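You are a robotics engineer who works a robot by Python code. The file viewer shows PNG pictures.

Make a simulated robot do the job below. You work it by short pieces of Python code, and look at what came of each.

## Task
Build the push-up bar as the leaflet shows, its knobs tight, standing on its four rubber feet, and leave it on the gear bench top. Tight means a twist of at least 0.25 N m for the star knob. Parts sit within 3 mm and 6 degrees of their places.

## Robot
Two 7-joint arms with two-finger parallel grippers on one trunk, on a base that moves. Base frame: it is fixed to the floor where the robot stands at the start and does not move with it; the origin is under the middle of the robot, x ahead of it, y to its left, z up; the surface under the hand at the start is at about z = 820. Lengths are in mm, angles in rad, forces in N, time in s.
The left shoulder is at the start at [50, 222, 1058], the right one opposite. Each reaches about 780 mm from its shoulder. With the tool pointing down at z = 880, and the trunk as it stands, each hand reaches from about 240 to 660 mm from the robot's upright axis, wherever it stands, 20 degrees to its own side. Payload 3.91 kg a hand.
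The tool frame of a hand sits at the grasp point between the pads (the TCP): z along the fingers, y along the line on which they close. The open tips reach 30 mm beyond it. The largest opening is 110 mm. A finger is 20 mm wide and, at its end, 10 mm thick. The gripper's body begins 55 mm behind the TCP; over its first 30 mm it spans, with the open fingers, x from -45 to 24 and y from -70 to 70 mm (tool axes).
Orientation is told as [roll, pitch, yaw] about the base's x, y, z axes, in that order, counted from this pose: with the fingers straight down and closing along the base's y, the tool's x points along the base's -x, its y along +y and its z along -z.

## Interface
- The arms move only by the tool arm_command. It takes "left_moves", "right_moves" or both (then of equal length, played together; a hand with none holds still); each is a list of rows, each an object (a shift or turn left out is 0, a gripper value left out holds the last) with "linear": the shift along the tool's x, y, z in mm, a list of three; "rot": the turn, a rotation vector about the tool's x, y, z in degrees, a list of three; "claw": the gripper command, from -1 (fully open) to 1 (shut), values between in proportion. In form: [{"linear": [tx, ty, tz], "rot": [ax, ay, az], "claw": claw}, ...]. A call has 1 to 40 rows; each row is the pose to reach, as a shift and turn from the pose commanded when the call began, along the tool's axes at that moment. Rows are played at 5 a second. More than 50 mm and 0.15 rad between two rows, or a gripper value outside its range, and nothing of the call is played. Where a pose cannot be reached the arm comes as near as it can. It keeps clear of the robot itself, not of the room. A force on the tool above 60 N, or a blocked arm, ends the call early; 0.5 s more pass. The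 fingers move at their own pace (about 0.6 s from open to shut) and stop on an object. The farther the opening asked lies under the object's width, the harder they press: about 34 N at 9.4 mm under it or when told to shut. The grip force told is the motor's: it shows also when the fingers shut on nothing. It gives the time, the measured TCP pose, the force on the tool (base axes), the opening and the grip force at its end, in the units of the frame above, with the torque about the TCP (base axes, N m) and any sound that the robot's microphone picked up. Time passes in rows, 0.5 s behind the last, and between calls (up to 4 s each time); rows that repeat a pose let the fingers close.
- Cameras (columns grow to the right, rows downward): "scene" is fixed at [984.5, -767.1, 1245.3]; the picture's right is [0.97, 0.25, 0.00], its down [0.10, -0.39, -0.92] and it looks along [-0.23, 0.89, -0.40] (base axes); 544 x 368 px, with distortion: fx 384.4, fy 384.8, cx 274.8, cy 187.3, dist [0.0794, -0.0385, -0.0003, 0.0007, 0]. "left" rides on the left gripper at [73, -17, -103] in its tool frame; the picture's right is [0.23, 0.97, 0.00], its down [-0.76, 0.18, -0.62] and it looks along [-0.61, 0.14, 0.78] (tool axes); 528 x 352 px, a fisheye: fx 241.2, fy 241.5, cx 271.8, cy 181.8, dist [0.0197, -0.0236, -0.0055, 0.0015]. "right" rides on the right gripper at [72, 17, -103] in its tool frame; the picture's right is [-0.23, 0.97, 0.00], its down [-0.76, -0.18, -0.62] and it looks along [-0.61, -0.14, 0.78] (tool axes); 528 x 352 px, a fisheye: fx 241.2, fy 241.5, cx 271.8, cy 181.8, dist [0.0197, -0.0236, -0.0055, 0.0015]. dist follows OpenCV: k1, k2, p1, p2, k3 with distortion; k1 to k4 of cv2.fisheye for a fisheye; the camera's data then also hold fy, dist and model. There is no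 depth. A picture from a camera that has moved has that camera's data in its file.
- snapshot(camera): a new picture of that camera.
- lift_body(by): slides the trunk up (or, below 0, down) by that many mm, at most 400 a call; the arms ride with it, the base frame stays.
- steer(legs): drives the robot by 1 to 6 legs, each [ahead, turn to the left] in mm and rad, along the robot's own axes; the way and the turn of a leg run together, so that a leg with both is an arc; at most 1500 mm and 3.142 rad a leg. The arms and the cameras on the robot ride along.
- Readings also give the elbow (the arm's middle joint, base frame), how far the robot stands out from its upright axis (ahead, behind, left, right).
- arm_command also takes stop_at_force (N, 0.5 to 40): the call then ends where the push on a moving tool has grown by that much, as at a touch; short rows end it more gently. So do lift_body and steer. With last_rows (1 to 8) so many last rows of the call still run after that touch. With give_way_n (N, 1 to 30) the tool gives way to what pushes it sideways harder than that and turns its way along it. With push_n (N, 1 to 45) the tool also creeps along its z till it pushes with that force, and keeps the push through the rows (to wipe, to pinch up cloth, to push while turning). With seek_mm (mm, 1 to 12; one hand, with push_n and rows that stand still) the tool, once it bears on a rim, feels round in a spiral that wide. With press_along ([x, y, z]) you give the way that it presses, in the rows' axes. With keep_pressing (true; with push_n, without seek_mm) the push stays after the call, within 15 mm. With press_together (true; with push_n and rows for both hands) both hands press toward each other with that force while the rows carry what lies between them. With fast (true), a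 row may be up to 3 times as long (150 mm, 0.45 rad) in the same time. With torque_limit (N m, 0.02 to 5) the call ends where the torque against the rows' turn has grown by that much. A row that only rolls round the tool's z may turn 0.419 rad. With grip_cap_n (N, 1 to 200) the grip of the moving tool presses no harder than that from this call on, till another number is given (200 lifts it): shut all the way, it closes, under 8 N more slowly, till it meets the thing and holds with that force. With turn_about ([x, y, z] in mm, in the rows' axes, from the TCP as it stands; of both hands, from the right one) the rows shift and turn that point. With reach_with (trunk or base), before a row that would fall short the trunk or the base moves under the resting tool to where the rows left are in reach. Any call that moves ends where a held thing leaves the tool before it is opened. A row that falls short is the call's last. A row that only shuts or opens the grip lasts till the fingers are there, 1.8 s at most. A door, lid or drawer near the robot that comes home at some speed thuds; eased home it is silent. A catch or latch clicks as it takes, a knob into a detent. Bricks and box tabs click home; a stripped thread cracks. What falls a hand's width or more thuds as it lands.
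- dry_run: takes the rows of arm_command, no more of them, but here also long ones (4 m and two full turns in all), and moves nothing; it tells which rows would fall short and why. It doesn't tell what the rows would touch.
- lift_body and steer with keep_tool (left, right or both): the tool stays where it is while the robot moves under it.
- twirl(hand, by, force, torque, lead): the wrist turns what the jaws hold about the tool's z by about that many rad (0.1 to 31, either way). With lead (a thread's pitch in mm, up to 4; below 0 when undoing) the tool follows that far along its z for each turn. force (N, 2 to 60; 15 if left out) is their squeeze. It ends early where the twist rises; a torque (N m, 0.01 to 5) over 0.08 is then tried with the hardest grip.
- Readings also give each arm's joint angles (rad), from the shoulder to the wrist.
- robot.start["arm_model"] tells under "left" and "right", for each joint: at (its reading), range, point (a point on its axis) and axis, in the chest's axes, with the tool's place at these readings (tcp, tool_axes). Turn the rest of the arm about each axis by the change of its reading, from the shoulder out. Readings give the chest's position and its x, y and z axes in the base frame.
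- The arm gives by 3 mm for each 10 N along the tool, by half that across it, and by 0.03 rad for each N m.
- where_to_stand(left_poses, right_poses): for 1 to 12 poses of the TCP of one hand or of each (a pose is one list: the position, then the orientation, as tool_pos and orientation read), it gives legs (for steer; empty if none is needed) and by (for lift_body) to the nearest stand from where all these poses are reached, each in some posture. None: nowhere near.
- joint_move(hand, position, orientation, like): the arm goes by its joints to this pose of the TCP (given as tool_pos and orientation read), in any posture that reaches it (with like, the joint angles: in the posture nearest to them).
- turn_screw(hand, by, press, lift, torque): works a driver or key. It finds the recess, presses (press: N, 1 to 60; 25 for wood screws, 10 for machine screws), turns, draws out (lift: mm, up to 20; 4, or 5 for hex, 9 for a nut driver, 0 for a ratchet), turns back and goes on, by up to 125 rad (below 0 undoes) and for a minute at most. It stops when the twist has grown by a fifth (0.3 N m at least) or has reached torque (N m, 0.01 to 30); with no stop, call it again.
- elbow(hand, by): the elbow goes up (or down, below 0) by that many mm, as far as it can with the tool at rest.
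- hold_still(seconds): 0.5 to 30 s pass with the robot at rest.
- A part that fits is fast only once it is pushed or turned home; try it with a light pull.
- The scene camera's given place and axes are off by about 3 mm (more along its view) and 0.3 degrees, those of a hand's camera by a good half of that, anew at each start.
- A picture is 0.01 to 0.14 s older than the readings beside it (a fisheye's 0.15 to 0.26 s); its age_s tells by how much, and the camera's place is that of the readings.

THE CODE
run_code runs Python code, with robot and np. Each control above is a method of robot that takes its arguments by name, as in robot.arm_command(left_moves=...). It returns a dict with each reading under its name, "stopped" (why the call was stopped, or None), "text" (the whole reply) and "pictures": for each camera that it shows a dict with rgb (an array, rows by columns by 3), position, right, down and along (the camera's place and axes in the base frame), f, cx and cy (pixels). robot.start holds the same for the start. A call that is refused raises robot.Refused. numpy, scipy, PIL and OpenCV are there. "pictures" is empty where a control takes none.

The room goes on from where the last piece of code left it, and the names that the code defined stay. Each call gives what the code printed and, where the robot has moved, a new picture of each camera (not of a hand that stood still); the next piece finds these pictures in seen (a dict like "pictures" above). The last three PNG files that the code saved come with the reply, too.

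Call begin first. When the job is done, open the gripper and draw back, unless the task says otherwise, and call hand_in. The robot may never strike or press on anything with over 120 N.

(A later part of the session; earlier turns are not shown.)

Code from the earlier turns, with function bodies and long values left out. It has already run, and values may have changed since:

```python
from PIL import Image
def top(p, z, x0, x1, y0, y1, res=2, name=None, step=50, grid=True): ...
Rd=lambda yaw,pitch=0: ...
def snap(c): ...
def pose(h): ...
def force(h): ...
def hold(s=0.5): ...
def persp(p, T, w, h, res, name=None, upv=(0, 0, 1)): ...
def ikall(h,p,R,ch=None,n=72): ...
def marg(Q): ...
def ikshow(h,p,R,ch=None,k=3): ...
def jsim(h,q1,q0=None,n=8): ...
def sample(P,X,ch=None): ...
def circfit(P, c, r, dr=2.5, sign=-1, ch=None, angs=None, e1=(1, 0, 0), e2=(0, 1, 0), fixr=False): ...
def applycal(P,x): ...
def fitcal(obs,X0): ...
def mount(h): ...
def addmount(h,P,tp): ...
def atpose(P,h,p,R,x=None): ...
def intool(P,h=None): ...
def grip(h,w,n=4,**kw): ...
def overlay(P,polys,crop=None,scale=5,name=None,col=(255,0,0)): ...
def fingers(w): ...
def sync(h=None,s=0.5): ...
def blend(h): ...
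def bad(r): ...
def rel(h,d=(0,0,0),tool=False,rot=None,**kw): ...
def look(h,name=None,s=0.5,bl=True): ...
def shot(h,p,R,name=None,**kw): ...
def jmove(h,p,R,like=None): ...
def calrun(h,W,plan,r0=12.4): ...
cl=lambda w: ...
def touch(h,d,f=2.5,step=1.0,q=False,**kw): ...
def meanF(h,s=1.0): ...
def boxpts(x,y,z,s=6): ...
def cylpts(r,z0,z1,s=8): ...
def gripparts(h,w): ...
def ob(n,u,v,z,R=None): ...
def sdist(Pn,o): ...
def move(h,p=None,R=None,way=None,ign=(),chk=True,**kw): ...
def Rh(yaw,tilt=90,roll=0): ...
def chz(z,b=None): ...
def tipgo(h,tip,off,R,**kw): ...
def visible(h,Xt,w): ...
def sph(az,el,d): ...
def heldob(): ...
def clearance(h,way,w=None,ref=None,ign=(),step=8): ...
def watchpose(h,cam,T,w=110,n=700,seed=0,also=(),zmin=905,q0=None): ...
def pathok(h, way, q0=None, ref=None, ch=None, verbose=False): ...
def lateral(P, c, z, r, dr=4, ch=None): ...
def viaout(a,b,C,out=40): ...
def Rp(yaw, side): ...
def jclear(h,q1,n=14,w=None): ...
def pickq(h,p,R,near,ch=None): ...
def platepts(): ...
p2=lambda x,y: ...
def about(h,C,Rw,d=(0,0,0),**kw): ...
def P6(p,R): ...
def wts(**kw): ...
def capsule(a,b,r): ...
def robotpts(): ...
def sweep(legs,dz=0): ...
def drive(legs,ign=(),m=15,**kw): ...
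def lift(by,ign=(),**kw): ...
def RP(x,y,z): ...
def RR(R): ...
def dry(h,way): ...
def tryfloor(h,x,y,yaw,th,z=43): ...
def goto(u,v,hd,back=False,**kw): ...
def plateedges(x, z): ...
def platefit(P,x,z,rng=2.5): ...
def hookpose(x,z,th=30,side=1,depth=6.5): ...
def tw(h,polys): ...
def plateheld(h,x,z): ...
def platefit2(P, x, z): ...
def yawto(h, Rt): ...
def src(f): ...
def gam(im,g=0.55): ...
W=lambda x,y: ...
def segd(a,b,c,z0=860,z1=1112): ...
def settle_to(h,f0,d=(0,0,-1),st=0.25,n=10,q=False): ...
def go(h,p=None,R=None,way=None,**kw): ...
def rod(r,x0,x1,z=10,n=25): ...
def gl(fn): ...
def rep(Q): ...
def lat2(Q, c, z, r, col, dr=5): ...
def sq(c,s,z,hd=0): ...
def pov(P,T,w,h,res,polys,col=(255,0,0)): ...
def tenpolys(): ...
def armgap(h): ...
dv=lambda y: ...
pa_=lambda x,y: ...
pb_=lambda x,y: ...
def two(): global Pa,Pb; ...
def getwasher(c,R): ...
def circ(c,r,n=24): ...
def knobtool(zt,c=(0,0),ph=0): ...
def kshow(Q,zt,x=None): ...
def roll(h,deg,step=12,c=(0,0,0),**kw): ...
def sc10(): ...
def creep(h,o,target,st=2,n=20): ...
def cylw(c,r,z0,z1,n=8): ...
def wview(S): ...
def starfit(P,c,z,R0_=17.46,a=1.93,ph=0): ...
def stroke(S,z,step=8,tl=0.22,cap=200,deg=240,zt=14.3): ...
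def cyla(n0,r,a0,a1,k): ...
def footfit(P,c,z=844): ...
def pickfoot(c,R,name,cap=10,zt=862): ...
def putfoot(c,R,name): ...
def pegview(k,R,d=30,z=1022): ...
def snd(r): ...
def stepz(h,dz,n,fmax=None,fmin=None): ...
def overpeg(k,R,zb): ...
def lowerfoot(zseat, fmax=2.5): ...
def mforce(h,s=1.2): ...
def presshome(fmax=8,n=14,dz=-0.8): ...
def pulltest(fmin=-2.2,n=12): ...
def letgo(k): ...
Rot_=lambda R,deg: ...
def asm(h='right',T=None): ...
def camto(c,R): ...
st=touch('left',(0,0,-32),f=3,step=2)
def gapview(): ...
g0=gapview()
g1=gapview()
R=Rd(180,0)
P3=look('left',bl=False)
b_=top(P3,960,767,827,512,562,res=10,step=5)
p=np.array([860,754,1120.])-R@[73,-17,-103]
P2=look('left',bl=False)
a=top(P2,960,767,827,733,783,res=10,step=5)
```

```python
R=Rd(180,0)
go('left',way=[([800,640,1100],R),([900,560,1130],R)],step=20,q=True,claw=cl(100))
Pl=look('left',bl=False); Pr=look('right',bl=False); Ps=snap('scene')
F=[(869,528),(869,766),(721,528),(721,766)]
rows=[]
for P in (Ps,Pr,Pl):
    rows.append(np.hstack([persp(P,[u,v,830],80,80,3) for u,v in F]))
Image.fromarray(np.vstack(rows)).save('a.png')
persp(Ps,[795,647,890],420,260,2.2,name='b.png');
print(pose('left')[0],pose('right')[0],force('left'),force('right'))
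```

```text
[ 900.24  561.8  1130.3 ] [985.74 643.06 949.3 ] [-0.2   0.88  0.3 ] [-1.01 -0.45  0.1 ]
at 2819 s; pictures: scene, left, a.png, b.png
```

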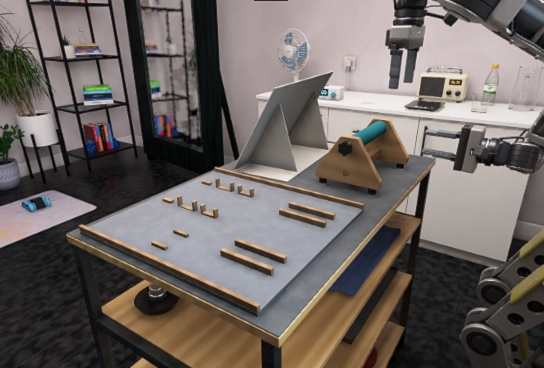

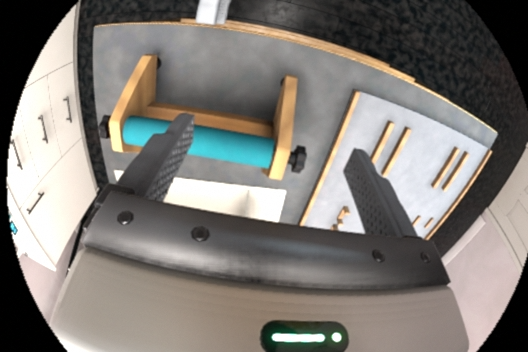

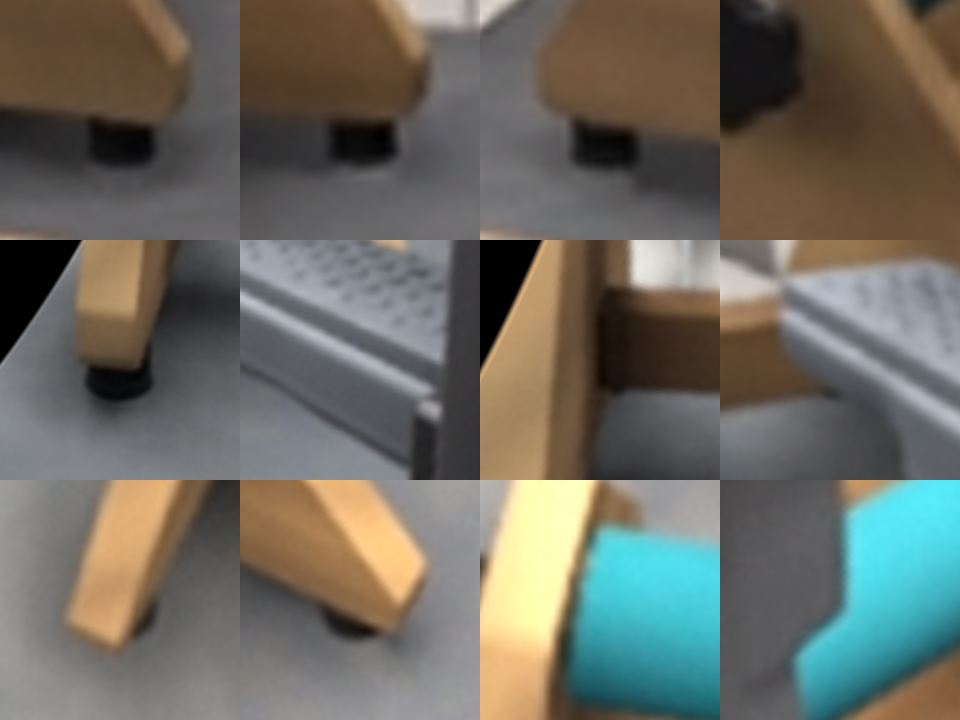

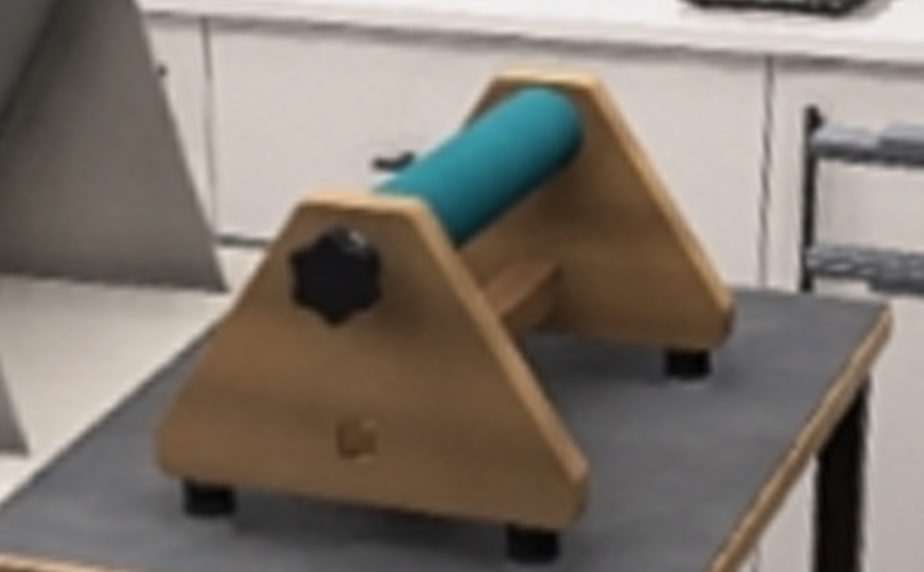

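```python
grip('right',90,n=4)
print(sweep([[-45,0]]))
drive([[-45,0]],m=30)
r=hold(2); print(pose('left')[0],pose('right')[0],r['left_grip_width'],r['right_grip_width'],snd(r))
Ps=snap('scene'); persp(Ps,[795,647,890],560,340,1.7,name='b.png');
```

```text
right p [985.7 643.1 949.3] z [-1.    0.01  0.02] x [-0.01 -1.    0.01] F [-0.3  0.1  1.1] T [0.01 0.01 0.01] w 89.7 g 0.1
  | stops so far: 1
({}, array([1364.94,  710.16,  178.97]))
base [1366.89  712.22  179.49] out [466.0, 293.0, 459.0, 293.0]
[ 945.61  560.28 1130.3 ] [1029.93  642.2   948.6 ] 100.4 89.7 []
at 2824 s; pictures: scene, right, left, b.png
```

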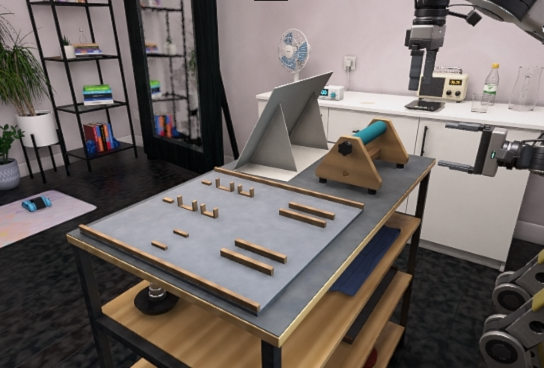

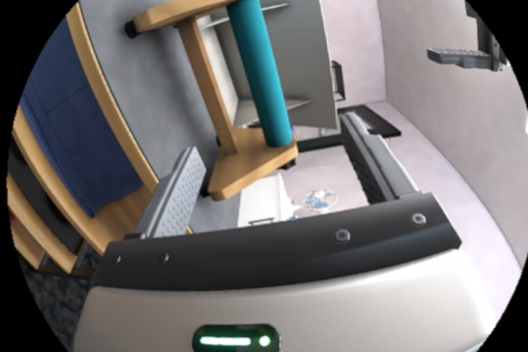

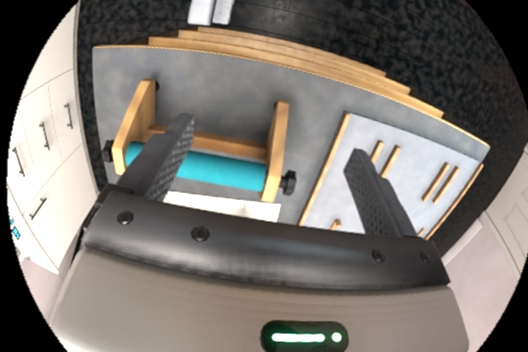

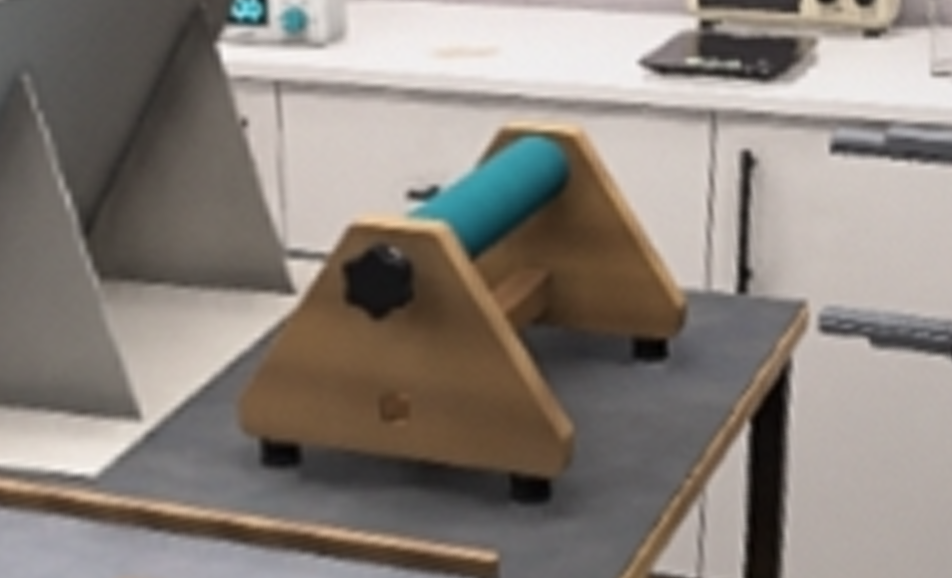

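Request:
hand_in()

```text
Handed in.
```

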